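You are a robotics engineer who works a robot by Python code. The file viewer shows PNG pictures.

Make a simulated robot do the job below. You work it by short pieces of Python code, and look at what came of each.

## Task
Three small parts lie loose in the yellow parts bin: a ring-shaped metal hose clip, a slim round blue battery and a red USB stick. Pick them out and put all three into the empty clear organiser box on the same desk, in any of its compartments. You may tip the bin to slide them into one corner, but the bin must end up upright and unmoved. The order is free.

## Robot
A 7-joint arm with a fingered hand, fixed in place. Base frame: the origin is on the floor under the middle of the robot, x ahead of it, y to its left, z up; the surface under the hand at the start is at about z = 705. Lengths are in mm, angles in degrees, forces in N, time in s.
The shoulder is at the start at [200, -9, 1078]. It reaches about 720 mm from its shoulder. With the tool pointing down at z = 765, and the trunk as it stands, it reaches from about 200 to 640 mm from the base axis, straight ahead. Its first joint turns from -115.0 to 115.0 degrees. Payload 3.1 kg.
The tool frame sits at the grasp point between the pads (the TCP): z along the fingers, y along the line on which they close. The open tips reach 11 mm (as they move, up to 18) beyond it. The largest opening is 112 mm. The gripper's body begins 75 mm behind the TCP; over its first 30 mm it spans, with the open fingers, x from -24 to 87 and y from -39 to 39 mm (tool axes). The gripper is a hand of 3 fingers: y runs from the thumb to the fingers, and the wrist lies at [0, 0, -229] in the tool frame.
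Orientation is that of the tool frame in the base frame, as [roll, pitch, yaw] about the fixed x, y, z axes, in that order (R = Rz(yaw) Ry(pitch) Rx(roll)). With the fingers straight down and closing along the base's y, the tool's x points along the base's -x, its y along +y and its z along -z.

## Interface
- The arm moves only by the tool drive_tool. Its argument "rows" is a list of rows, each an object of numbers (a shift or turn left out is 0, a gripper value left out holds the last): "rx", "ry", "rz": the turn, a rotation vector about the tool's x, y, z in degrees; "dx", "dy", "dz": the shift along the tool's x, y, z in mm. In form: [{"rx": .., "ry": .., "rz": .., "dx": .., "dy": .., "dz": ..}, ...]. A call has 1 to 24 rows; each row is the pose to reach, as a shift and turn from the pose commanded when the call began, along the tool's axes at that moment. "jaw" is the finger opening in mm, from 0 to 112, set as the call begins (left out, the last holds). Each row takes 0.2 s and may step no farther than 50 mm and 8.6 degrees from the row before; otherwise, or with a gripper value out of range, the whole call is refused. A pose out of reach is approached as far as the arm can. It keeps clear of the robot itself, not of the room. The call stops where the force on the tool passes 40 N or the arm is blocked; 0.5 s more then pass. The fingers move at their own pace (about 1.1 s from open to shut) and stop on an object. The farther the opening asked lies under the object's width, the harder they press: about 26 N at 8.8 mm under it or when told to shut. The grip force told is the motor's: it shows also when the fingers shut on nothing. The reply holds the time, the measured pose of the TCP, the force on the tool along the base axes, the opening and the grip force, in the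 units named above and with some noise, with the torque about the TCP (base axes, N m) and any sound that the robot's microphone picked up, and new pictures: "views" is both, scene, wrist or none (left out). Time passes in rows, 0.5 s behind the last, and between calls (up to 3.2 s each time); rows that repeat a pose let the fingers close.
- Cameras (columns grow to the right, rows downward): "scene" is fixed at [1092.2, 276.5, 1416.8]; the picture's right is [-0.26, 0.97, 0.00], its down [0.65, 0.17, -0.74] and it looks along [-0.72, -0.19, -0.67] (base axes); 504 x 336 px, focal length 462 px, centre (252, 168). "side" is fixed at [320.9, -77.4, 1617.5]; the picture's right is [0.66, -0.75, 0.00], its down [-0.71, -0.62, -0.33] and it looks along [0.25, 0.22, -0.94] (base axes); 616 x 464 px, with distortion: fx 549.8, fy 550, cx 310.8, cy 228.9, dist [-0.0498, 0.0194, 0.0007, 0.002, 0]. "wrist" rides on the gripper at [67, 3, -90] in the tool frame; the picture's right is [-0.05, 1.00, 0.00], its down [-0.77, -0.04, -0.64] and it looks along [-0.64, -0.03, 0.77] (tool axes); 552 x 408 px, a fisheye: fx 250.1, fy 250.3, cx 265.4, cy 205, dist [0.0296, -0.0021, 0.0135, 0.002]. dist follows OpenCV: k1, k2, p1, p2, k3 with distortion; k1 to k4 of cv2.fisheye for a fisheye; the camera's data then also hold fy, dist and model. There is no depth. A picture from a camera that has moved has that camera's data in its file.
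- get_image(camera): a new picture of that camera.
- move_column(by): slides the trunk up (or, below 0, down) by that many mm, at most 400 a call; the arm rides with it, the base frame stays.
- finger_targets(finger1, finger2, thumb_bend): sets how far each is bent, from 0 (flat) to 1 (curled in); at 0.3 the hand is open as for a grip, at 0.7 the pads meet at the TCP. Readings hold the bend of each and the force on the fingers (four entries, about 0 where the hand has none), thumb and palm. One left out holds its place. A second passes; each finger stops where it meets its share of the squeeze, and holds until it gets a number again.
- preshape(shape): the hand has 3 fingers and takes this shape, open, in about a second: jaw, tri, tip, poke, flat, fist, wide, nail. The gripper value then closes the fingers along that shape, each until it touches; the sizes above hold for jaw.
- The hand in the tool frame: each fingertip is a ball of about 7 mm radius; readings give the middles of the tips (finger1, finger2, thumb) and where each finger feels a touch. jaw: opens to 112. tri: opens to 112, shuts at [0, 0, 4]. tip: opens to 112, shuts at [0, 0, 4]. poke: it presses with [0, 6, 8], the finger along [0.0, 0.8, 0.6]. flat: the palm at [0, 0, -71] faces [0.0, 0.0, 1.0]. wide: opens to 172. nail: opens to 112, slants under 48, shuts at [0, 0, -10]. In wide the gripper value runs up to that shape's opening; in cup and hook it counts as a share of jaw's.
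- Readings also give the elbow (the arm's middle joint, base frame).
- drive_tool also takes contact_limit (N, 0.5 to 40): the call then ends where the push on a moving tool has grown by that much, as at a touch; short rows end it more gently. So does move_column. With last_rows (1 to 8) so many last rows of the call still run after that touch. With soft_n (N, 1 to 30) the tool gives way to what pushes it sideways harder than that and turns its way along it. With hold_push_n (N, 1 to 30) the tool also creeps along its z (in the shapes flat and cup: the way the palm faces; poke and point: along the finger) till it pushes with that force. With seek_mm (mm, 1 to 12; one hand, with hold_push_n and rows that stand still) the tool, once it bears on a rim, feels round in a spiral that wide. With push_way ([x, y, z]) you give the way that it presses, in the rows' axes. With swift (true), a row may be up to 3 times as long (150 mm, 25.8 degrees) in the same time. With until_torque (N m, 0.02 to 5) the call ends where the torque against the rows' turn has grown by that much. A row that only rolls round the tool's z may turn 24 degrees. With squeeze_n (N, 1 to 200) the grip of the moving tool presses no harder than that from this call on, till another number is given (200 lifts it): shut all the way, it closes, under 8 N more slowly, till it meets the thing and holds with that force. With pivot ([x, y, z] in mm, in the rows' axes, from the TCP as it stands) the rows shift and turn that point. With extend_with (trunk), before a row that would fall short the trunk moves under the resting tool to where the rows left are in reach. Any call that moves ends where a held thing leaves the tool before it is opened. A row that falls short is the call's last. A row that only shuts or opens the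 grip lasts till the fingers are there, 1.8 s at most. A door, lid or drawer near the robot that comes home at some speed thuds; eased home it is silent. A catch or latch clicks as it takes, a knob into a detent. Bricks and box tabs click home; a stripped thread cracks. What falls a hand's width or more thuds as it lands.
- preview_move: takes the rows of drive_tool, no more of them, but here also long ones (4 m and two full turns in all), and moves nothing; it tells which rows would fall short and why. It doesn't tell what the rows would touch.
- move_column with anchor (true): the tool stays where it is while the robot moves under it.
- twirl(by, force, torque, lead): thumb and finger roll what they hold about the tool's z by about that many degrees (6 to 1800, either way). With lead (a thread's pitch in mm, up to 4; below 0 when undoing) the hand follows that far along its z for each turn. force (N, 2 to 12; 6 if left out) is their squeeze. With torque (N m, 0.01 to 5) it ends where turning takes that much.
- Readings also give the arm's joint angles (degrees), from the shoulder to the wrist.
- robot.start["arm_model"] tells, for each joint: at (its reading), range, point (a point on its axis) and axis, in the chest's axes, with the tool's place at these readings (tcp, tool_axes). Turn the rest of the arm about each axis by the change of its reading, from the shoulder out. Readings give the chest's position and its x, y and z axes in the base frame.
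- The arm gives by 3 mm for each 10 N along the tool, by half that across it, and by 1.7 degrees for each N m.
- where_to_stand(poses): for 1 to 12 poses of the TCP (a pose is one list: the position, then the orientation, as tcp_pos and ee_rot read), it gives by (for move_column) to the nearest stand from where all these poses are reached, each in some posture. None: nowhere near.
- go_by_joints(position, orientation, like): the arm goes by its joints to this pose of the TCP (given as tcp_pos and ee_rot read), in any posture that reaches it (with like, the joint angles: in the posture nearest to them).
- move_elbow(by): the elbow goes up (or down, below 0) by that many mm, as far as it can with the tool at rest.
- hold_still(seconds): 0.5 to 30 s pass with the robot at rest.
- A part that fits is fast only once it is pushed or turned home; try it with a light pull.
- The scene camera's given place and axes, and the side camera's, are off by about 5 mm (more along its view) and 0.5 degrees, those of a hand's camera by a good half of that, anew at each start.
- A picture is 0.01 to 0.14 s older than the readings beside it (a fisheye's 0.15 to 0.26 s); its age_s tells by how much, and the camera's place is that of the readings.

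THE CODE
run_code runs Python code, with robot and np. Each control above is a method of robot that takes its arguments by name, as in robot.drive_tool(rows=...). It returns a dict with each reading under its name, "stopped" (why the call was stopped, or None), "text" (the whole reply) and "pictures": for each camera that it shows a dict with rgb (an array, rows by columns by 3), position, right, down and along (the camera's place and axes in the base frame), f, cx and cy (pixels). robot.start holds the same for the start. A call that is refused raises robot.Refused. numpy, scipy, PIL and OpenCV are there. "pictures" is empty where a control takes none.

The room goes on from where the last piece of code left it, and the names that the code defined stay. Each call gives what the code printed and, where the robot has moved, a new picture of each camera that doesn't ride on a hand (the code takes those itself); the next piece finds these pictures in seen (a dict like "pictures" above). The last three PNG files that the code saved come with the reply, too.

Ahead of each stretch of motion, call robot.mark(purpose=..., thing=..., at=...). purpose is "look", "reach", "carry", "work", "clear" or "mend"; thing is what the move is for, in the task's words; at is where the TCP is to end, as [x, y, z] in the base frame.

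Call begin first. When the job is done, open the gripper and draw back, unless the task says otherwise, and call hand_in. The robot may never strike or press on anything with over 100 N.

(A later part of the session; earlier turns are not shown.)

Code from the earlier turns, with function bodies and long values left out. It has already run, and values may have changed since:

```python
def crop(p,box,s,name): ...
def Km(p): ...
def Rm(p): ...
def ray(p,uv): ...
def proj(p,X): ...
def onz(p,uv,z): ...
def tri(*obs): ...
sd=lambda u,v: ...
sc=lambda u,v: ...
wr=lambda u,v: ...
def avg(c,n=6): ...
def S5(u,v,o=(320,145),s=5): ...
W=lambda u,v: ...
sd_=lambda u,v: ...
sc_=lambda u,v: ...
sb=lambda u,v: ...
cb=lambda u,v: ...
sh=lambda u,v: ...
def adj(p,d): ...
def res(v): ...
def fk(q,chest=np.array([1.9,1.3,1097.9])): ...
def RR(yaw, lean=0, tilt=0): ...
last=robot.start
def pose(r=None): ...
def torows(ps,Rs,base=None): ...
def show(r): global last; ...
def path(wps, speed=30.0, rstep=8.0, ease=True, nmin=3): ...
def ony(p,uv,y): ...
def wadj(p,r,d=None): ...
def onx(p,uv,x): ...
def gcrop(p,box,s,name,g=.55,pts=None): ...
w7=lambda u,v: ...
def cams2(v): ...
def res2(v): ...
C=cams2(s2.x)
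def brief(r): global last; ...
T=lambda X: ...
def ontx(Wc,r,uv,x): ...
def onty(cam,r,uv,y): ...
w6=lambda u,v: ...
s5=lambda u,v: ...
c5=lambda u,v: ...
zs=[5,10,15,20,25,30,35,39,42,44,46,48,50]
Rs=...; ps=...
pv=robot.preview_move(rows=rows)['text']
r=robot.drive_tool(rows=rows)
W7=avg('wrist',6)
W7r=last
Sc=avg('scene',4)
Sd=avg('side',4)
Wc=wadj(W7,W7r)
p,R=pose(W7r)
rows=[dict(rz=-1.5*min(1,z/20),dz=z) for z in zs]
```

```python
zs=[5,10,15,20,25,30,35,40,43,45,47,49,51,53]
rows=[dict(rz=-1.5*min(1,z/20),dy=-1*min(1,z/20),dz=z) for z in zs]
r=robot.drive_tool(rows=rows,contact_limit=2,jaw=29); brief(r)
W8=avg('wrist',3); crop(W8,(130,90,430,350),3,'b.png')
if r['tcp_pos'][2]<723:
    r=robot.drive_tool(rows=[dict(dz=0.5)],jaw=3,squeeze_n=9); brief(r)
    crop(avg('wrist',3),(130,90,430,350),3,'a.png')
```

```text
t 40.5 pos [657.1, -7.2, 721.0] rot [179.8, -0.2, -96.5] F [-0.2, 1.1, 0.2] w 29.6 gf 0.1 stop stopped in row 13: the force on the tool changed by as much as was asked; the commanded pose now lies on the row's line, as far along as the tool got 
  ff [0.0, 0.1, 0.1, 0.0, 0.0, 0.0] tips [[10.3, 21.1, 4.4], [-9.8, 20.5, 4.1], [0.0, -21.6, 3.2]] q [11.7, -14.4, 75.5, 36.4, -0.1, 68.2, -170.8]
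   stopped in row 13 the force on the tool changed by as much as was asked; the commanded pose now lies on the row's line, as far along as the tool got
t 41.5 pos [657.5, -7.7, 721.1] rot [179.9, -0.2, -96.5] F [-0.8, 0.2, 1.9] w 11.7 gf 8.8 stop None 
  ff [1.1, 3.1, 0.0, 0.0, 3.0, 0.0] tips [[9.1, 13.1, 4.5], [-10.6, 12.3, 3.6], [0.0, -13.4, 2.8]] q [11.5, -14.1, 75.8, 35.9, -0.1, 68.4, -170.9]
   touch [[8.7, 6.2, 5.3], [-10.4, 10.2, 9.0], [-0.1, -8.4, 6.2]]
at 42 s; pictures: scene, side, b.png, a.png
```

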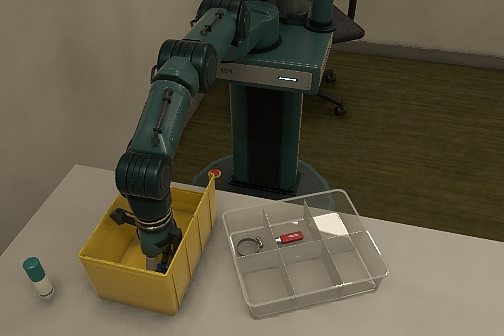

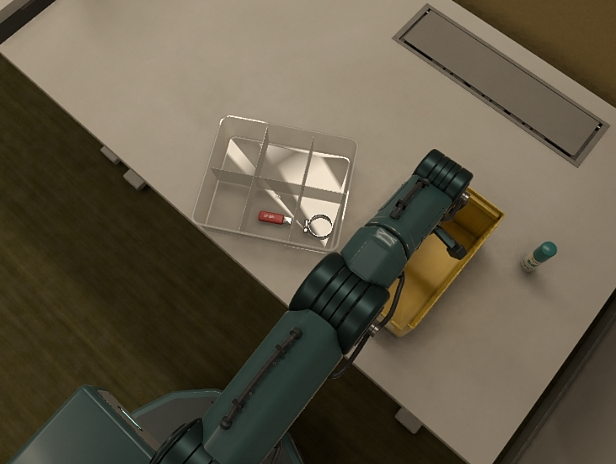

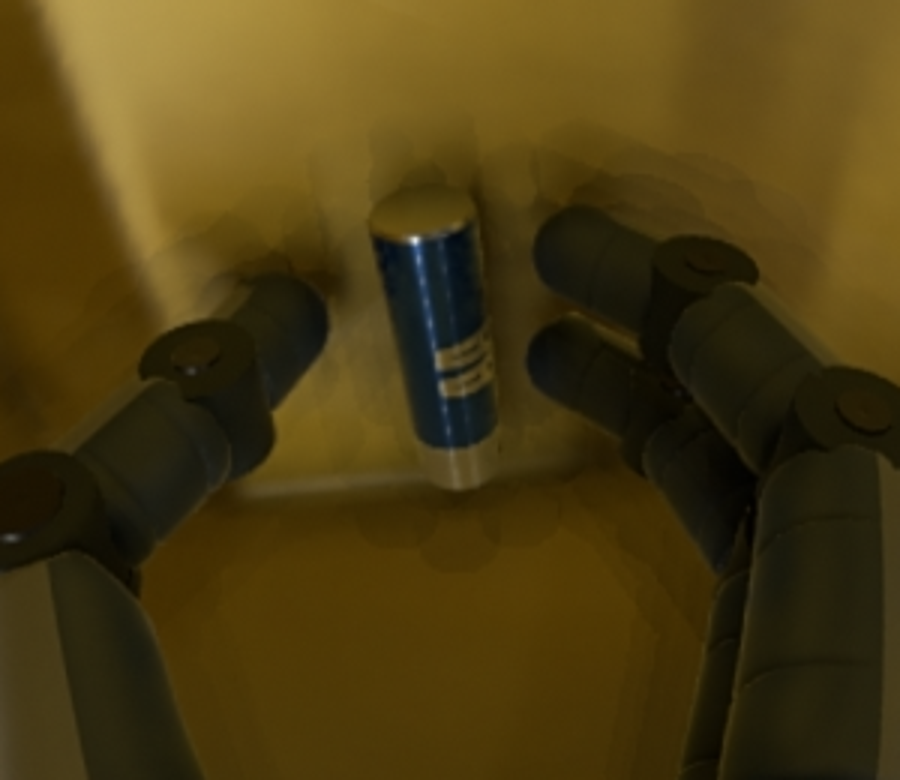

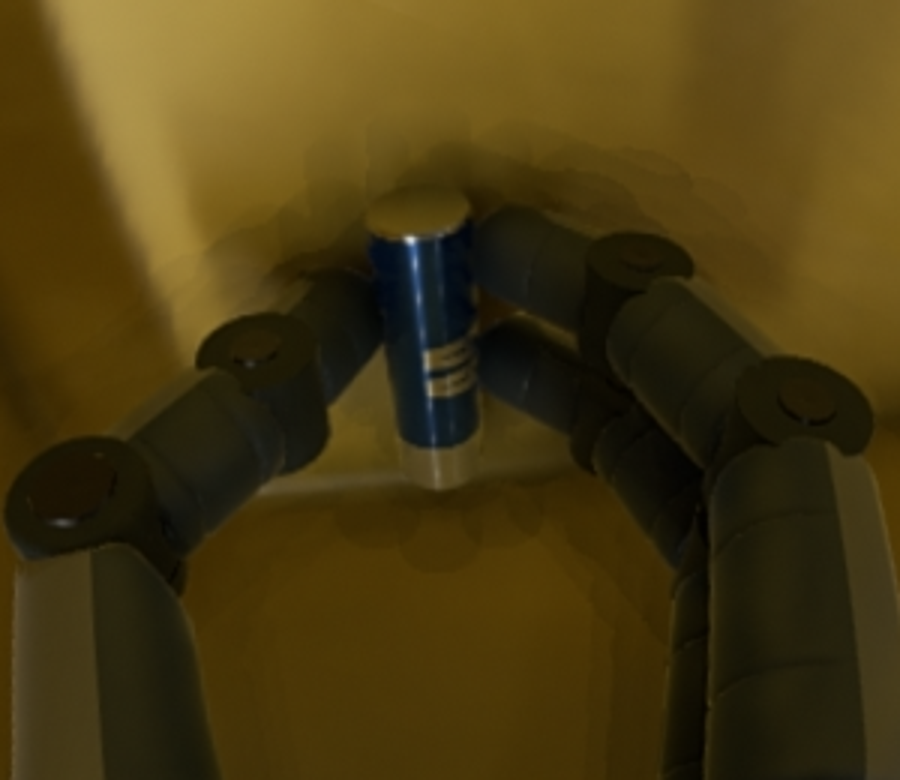

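```python
r=robot.get_image(camera='scene'); print(r['text'])
Sd=avg('side',6); crop(Sd,(180,100,380,265),5,'a.png')
```

```text
taken
at 42 s; pictures: a.png
```

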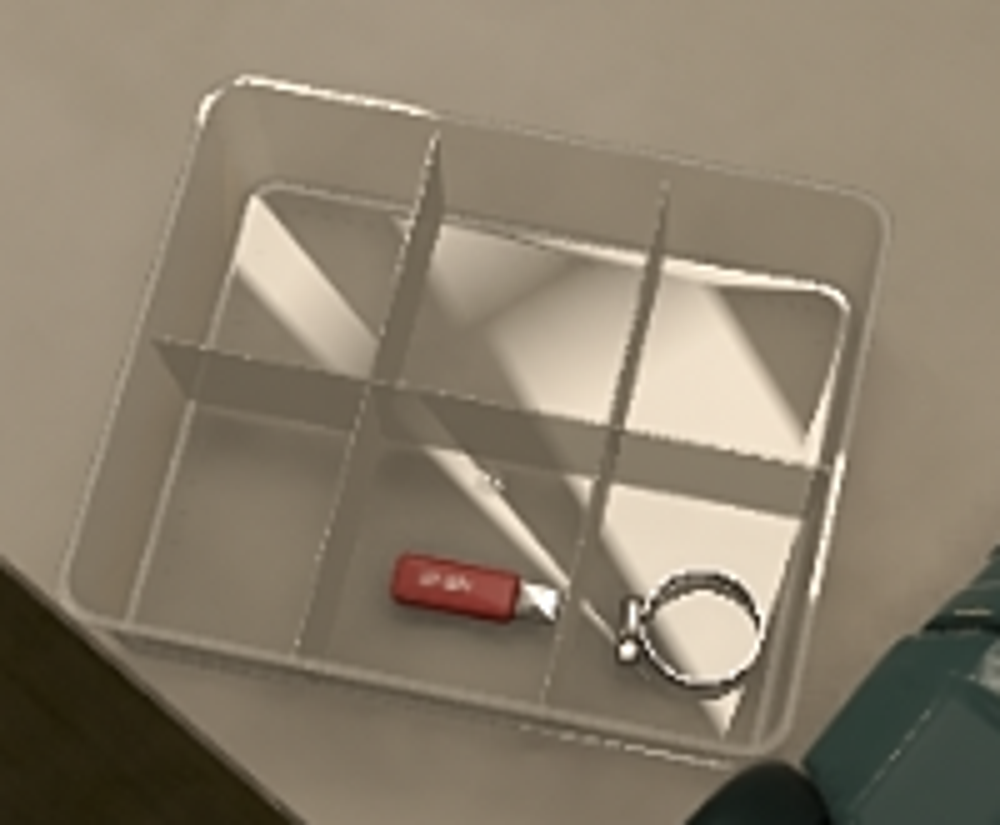

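```python
robot.mark(purpose='carry',thing='battery',at=[493.5,257.2,722])
p=np.array([657.2,-7.3,720.8]); R=RR(263.5)
ps,Rs=path([(p,263.5),([656.8,-7.3,768],263.5),([645,-6,822],263),([612,25,866],265),([565,110,868],274),([515,220,825],290),([496,253,782],295),([493.5,257.2,752],296)],speed=28)
rows=torows(ps,Rs,(p,R)); print(len(rows),robot.preview_move(rows=rows)['text'])
r=robot.drive_tool(rows=torows([p+[0,0,z] for z in (4,12,24,38,47)],[R]*5,(p,R)),jaw=0,squeeze_n=11); brief(r)
ff=r['finger forces']
if r['stopped'] is None and r['gripper_width']>9 and min(ff[0],ff[1])>1.5 and ff[4]>5:
    p=p+[0,0,47]
    ps,Rs=path([(p,263.5),([645,-6,822],263),([612,25,866],265),([565,110,868],274),([515,220,825],290),([496,253,782],295),([493.5,257.2,752],296)],speed=28)
    rows=torows(ps,Rs,(p,R)); pv=robot.preview_move(rows=rows)['text']; print(pv)
    if pv.startswith('every row'):
        r=robot.drive_tool(rows=rows); brief(r)
W9=avg('wrist',5); W9r=last; crop(W9,(0,0,552,408),2,'a.png')
```

```text
20 every row is in reach
fingertips at the last pose, as now bent (base frame): [[486.0, 242.0, 748.0], [477.0, 260.0, 748.0], [505.0, 262.0, 749.0]]
t 43.1 pos [658.0, -5.9, 768.1] rot [179.8, -0.2, -96.5] F [0.7, -1.0, -0.8] w 11.1 gf 10.8 stop None 
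  ff [4.6, 4.5, 0.1, 0.0, 9.2, 0.0] tips [[10.0, 11.3, 4.3], [-10.0, 11.9, 3.3], [0.7, -11.9, 2.6]] q [11.5, -14.0, 69.7, 36.5, -0.1, 73.9, -170.9]
   touch [[10.5, 8.0, 5.2], [-9.8, 7.1, 4.8], [0.2, -6.3, 3.9]]
every row is in reach
fingertips at the last pose, as now bent (base frame): [[487.0, 243.0, 748.0], [478.0, 260.0, 748.0], [504.0, 262.0, 749.0]]
t 47.1 pos [492.5, 256.4, 749.3] rot [179.8, 0.0, -63.9] F [0.5, 0.4, 0.3] w 11.4 gf 10.8 stop None 
  ff [4.6, 4.4, 0.0, 0.0, 9.1, 0.0] tips [[10.0, 11.3, 4.3], [-10.0, 11.9, 3.3], [0.7, -11.9, 2.6]] q [8.8, -52.2, 51.4, 77.6, 0.1, 51.0, -162.8]
   touch [[9.2, 6.7, 5.1], [-9.6, 6.9, 4.4], [-0.2, -6.7, 4.5]]
at 47 s; pictures: scene, side, a.png
```

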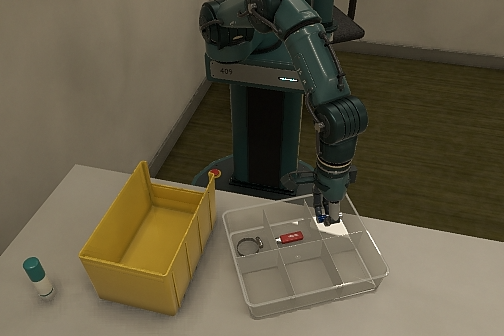

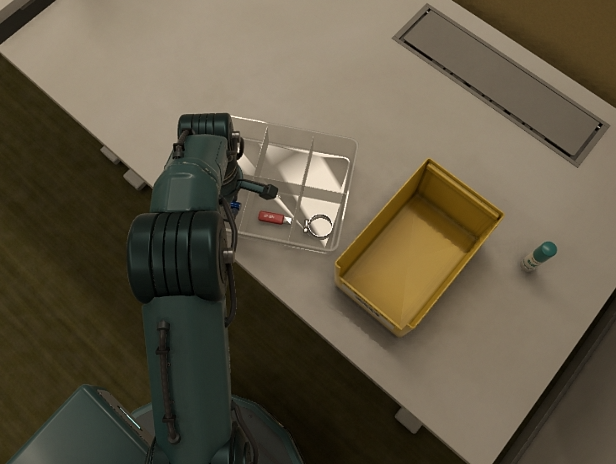

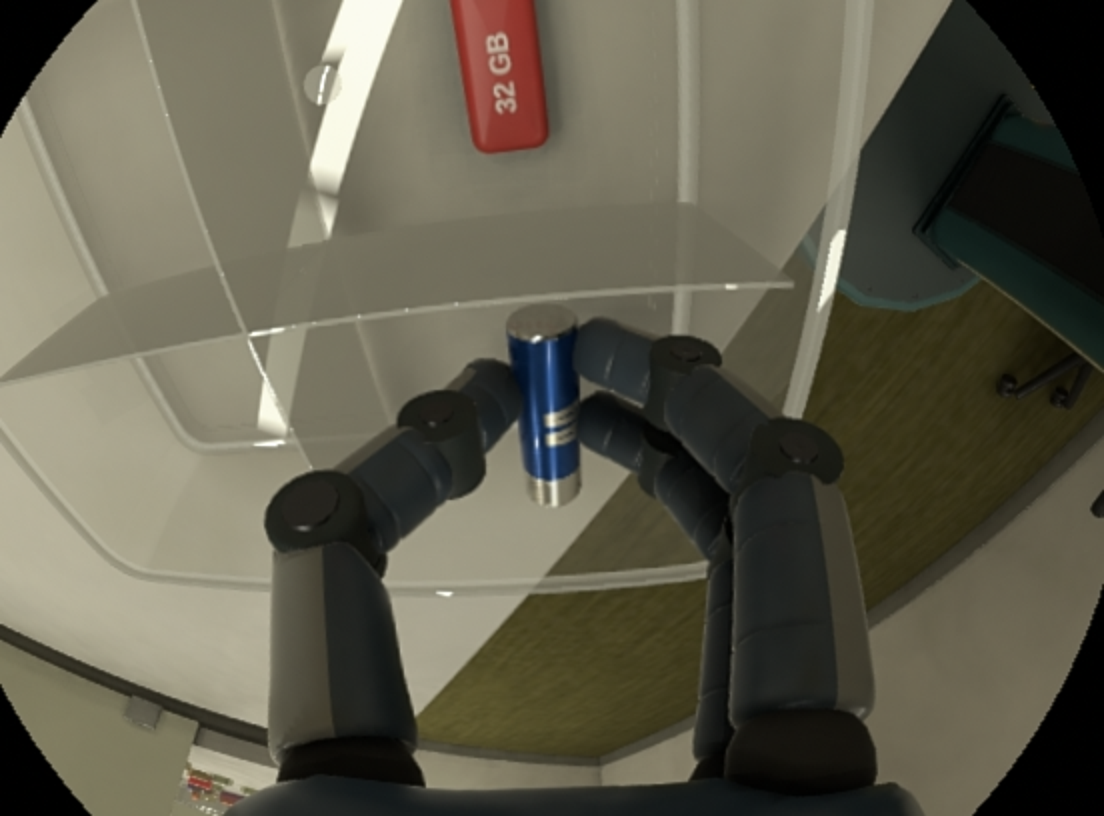

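```python
Wc=wadj(W9,W9r); p,R=pose(W9r); print(W9['position'],p+R.apply([67,3,-90]))
for n,uv,z in (('div end',(792,285),756),('cross',(247,334),756),('ldiv',(311,465),756),('rim in',(787,410),762),('rim in',(815,270),762),('rim far',(560,578),762),('floor far',(300,441),708),('div fl',(550,212),708)):
    print(n,R.inv().apply(onz(Wc,W(*uv),z)-p))
```

```text
[520.9 194.3 841.6] [519.6 195.1 839.3]
div end [29.1 43.7 -6.5]
cross [ 23.6 -60.8  -6.9]
ldiv [-12.8 -58.5  -6.9]
rim in [  4.3  46.6 -12.5]
rim in [ 34.8  44.  -12.5]
rim far [-51.9   0.  -12.7]
floor far [-48.1 -93.   41. ]
div fl [27.6  0.4 41.3]
at 47 s; pictures: none, as the robot has not moved
```

```python
rows=[dict(dx=1.5*min(1,z/11),dy=-6.2*min(1,z/11),dz=z) for z in (4,8,12,17,22,26,29,31,33)]
r=robot.drive_tool(rows=rows,contact_limit=2); brief(r)
if r['tcp_pos'][2]<727:
    robot.mark(purpose='clear',thing='battery',at=list(r['tcp_pos']))
    r=robot.drive_tool(rows=[dict(dz=0)],jaw=20); brief(r)
crop(avg('wrist',3),(0,0,552,408),2,'a.png')
```

```text
t 49.6 pos [500.2, 257.2, 721.2] rot [179.8, 0.0, -63.9] F [0.8, -0.2, 0.1] w 11.5 gf 11.3 stop stopped in row 9: the force on the tool changed by as much as was asked; the commanded pose now lies on the row's line, as far along as the tool got 
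  ff [4.9, 4.5, 0.0, 0.0, 9.6, 0.0] tips [[10.0, 11.3, 4.3], [-10.0, 11.9, 3.3], [0.7, -11.9, 2.6]] q [7.6, -50.1, 57.0, 75.2, 0.1, 47.9, -163.7]
   touch [[10.6, 7.2, 4.7], [-9.9, 7.1, 5.4], [-0.6, -6.8, 3.9]]
   stopped in row 9 the force on the tool changed by as much as was asked; the commanded pose now lies on the row's line, as far along as the tool got
t 50.6 pos [499.8, 257.5, 720.9] rot [179.9, 0.0, -63.9] F [0.7, -0.4, 0.8] w 17.6 gf 0.0 stop None 
  ff [0.0, 0.6, 0.1, 0.1, 1.3, 0.1] tips [[9.7, 15.1, 3.9], [-9.8, 15.5, 3.5], [-0.1, -16.5, 2.6]] q [7.6, -50.2, 57.0, 75.2, 0.1, 47.8, -163.6]
   mean force [-0.34, -0.14, 0.4]
   touch [None, [-9.3, 15.2, 11.4], [0.0, -48.7, -36.0]]
at 51 s; pictures: scene, side, a.png
```

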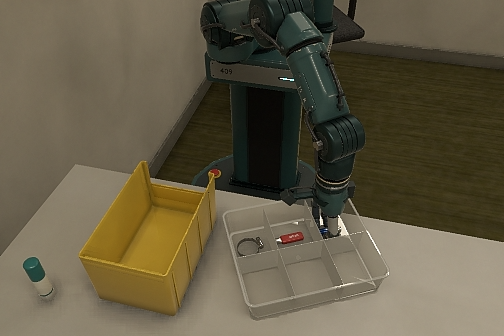

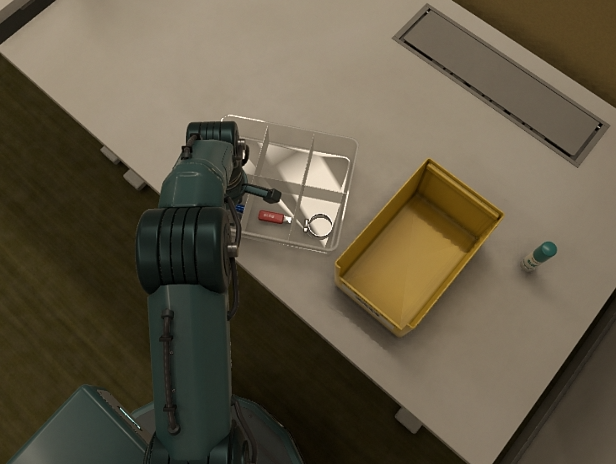

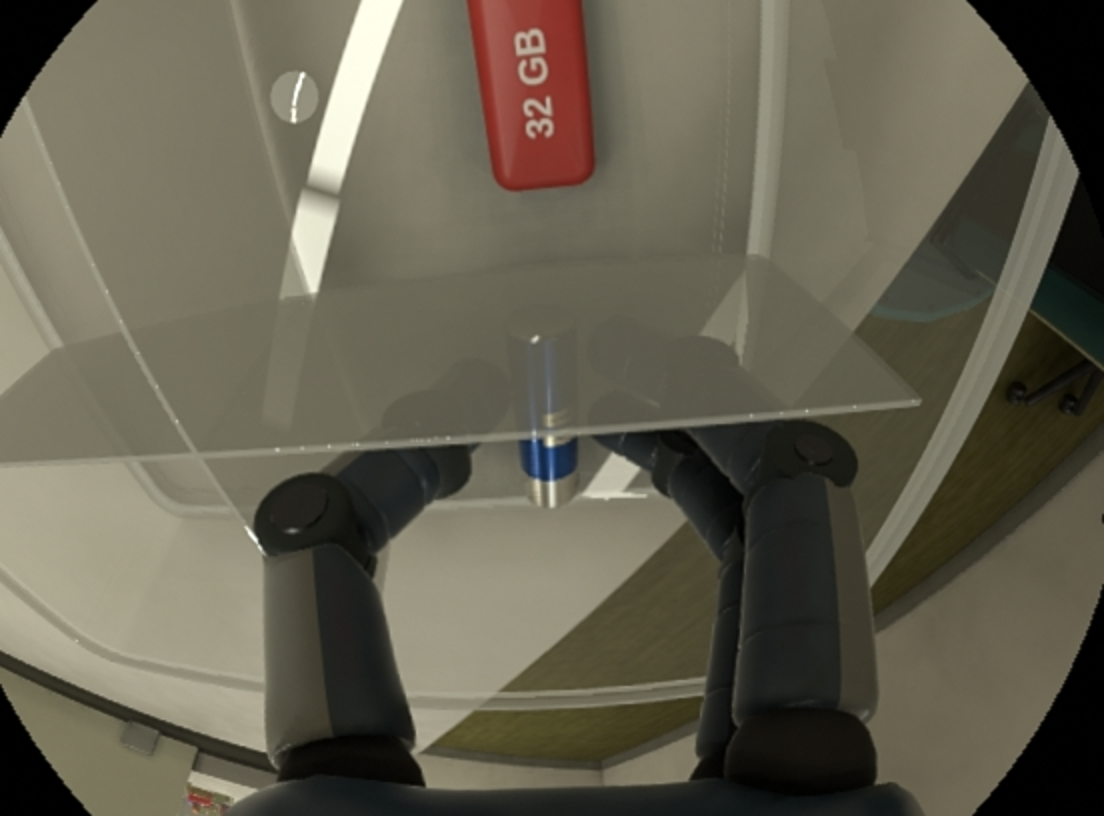

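```python
robot.mark(purpose='clear',thing='battery',at=[430,250,930])
r=robot.drive_tool(rows=[dict(dy=.7,dz=-z) for z in (5,16,34,56,78)]); brief(r)
p,R=pose()
ps,Rs=path([(p,296),([480,256,865],294),([430,250,930],290)],speed=32)
rows=torows(ps,Rs); pv=robot.preview_move(rows=rows)['text']; print(pv)
if pv.startswith('every row') and r['stopped'] is None:
    r=robot.drive_tool(rows=rows,jaw=100); brief(r)
Sc=avg('scene',5); crop(Sc,(60,150,400,330),3,'a.png')
Sd=avg('side',5); crop(Sd,(180,100,570,345),3,'b.png')
crop(avg('wrist',3),(0,0,552,408),2,'c.png')
```

```text
t 52.0 pos [498.6, 258.7, 798.1] rot [179.8, 0.1, -63.8] F [0.0, -0.5, -0.2] w 20.0 gf 0.1 stop None 
  ff [0.0, 0.0, 0.0, 0.0, 0.1, 0.0] tips [[9.2, 15.6, 3.6], [-9.8, 15.5, 3.5], [0.4, -17.7, 2.7]] q [6.9, -49.4, 46.1, 75.1, 0.1, 58.8, -163.6]
every row is in reach
fingertips at the last pose, as now bent (base frame): [[418.0, 234.0, 926.0], [411.0, 253.0, 926.0], [446.0, 255.0, 927.0]]
t 53.8 pos [428.2, 250.3, 929.1] rot [-179.8, 0.0, -70.0] F [-0.8, -0.5, 0.0] w 97.8 gf 0.0 stop None 
  ff [0.0, 0.1, 0.1, 0.0, 0.1, 0.1] tips [[9.8, 56.5, 3.7], [-10.3, 55.2, 4.3], [-0.2, -58.2, 3.2]] q [6.4, -55.5, 22.3, 82.0, 0.0, 75.4, -151.0]
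at 54 s; pictures: scene, side, a.png, b.png, c.png
```

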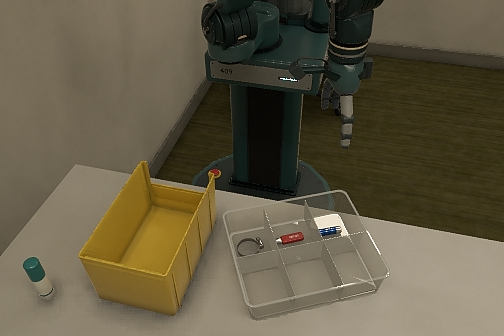

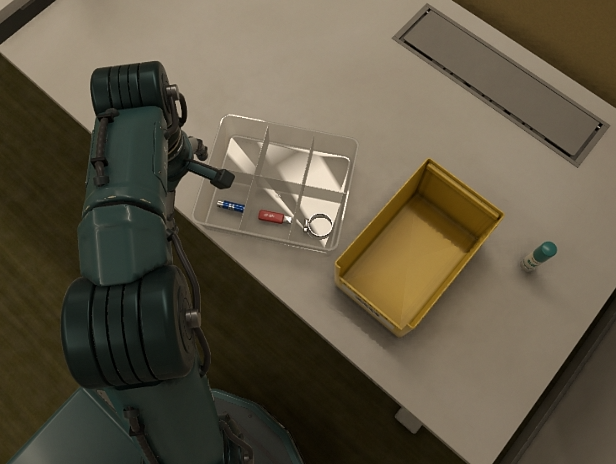

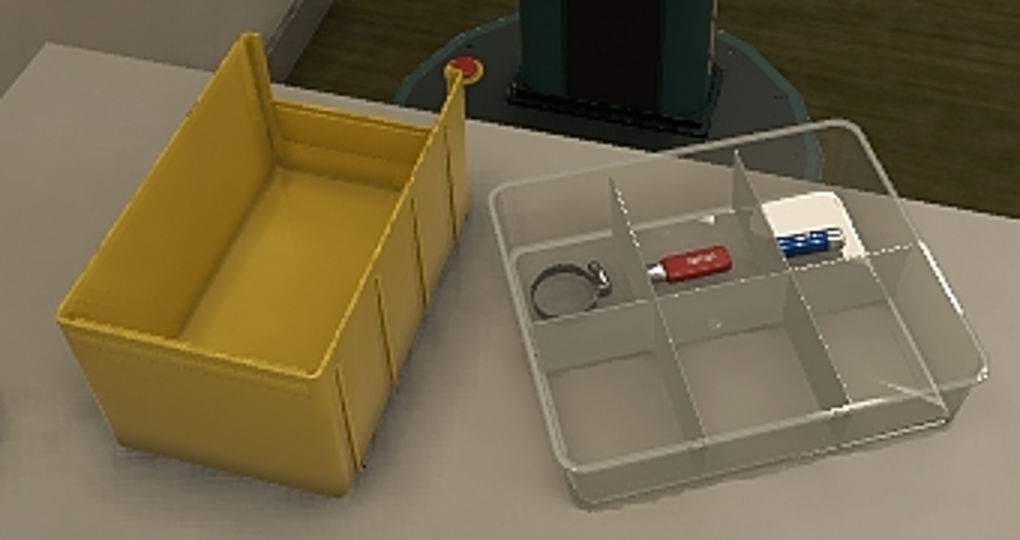

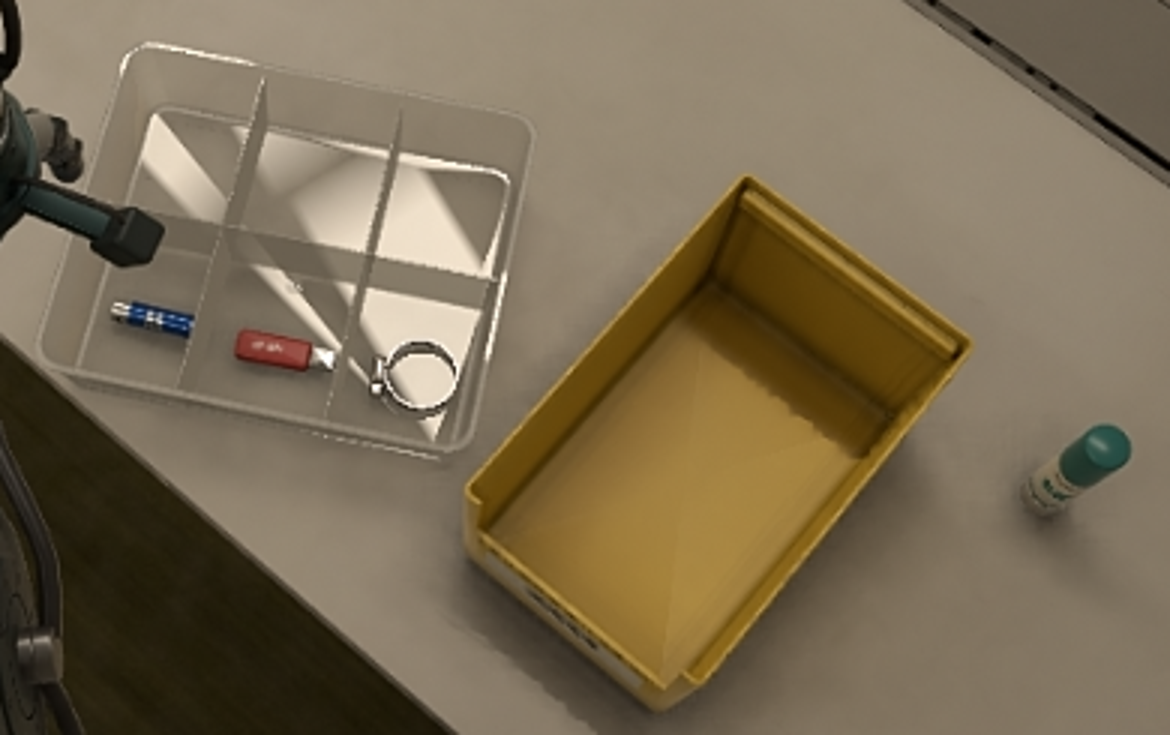

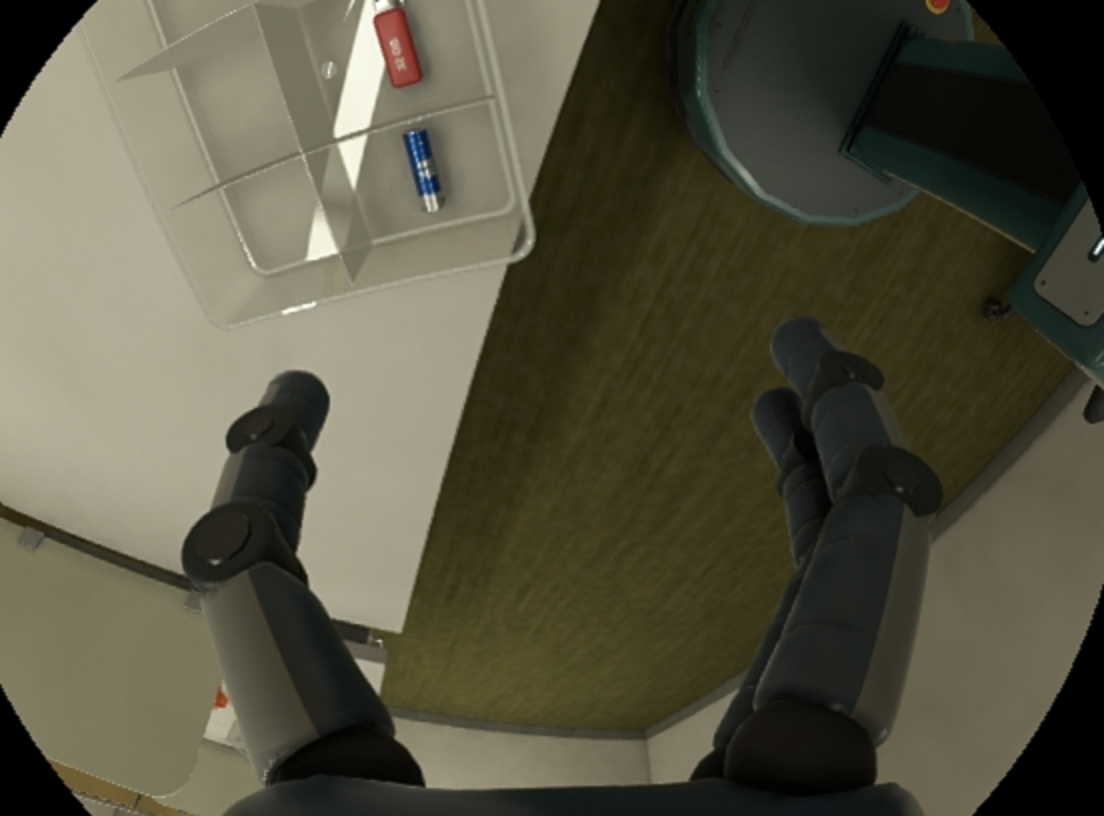

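Request:
hand_in()

```text
Handed in.
```

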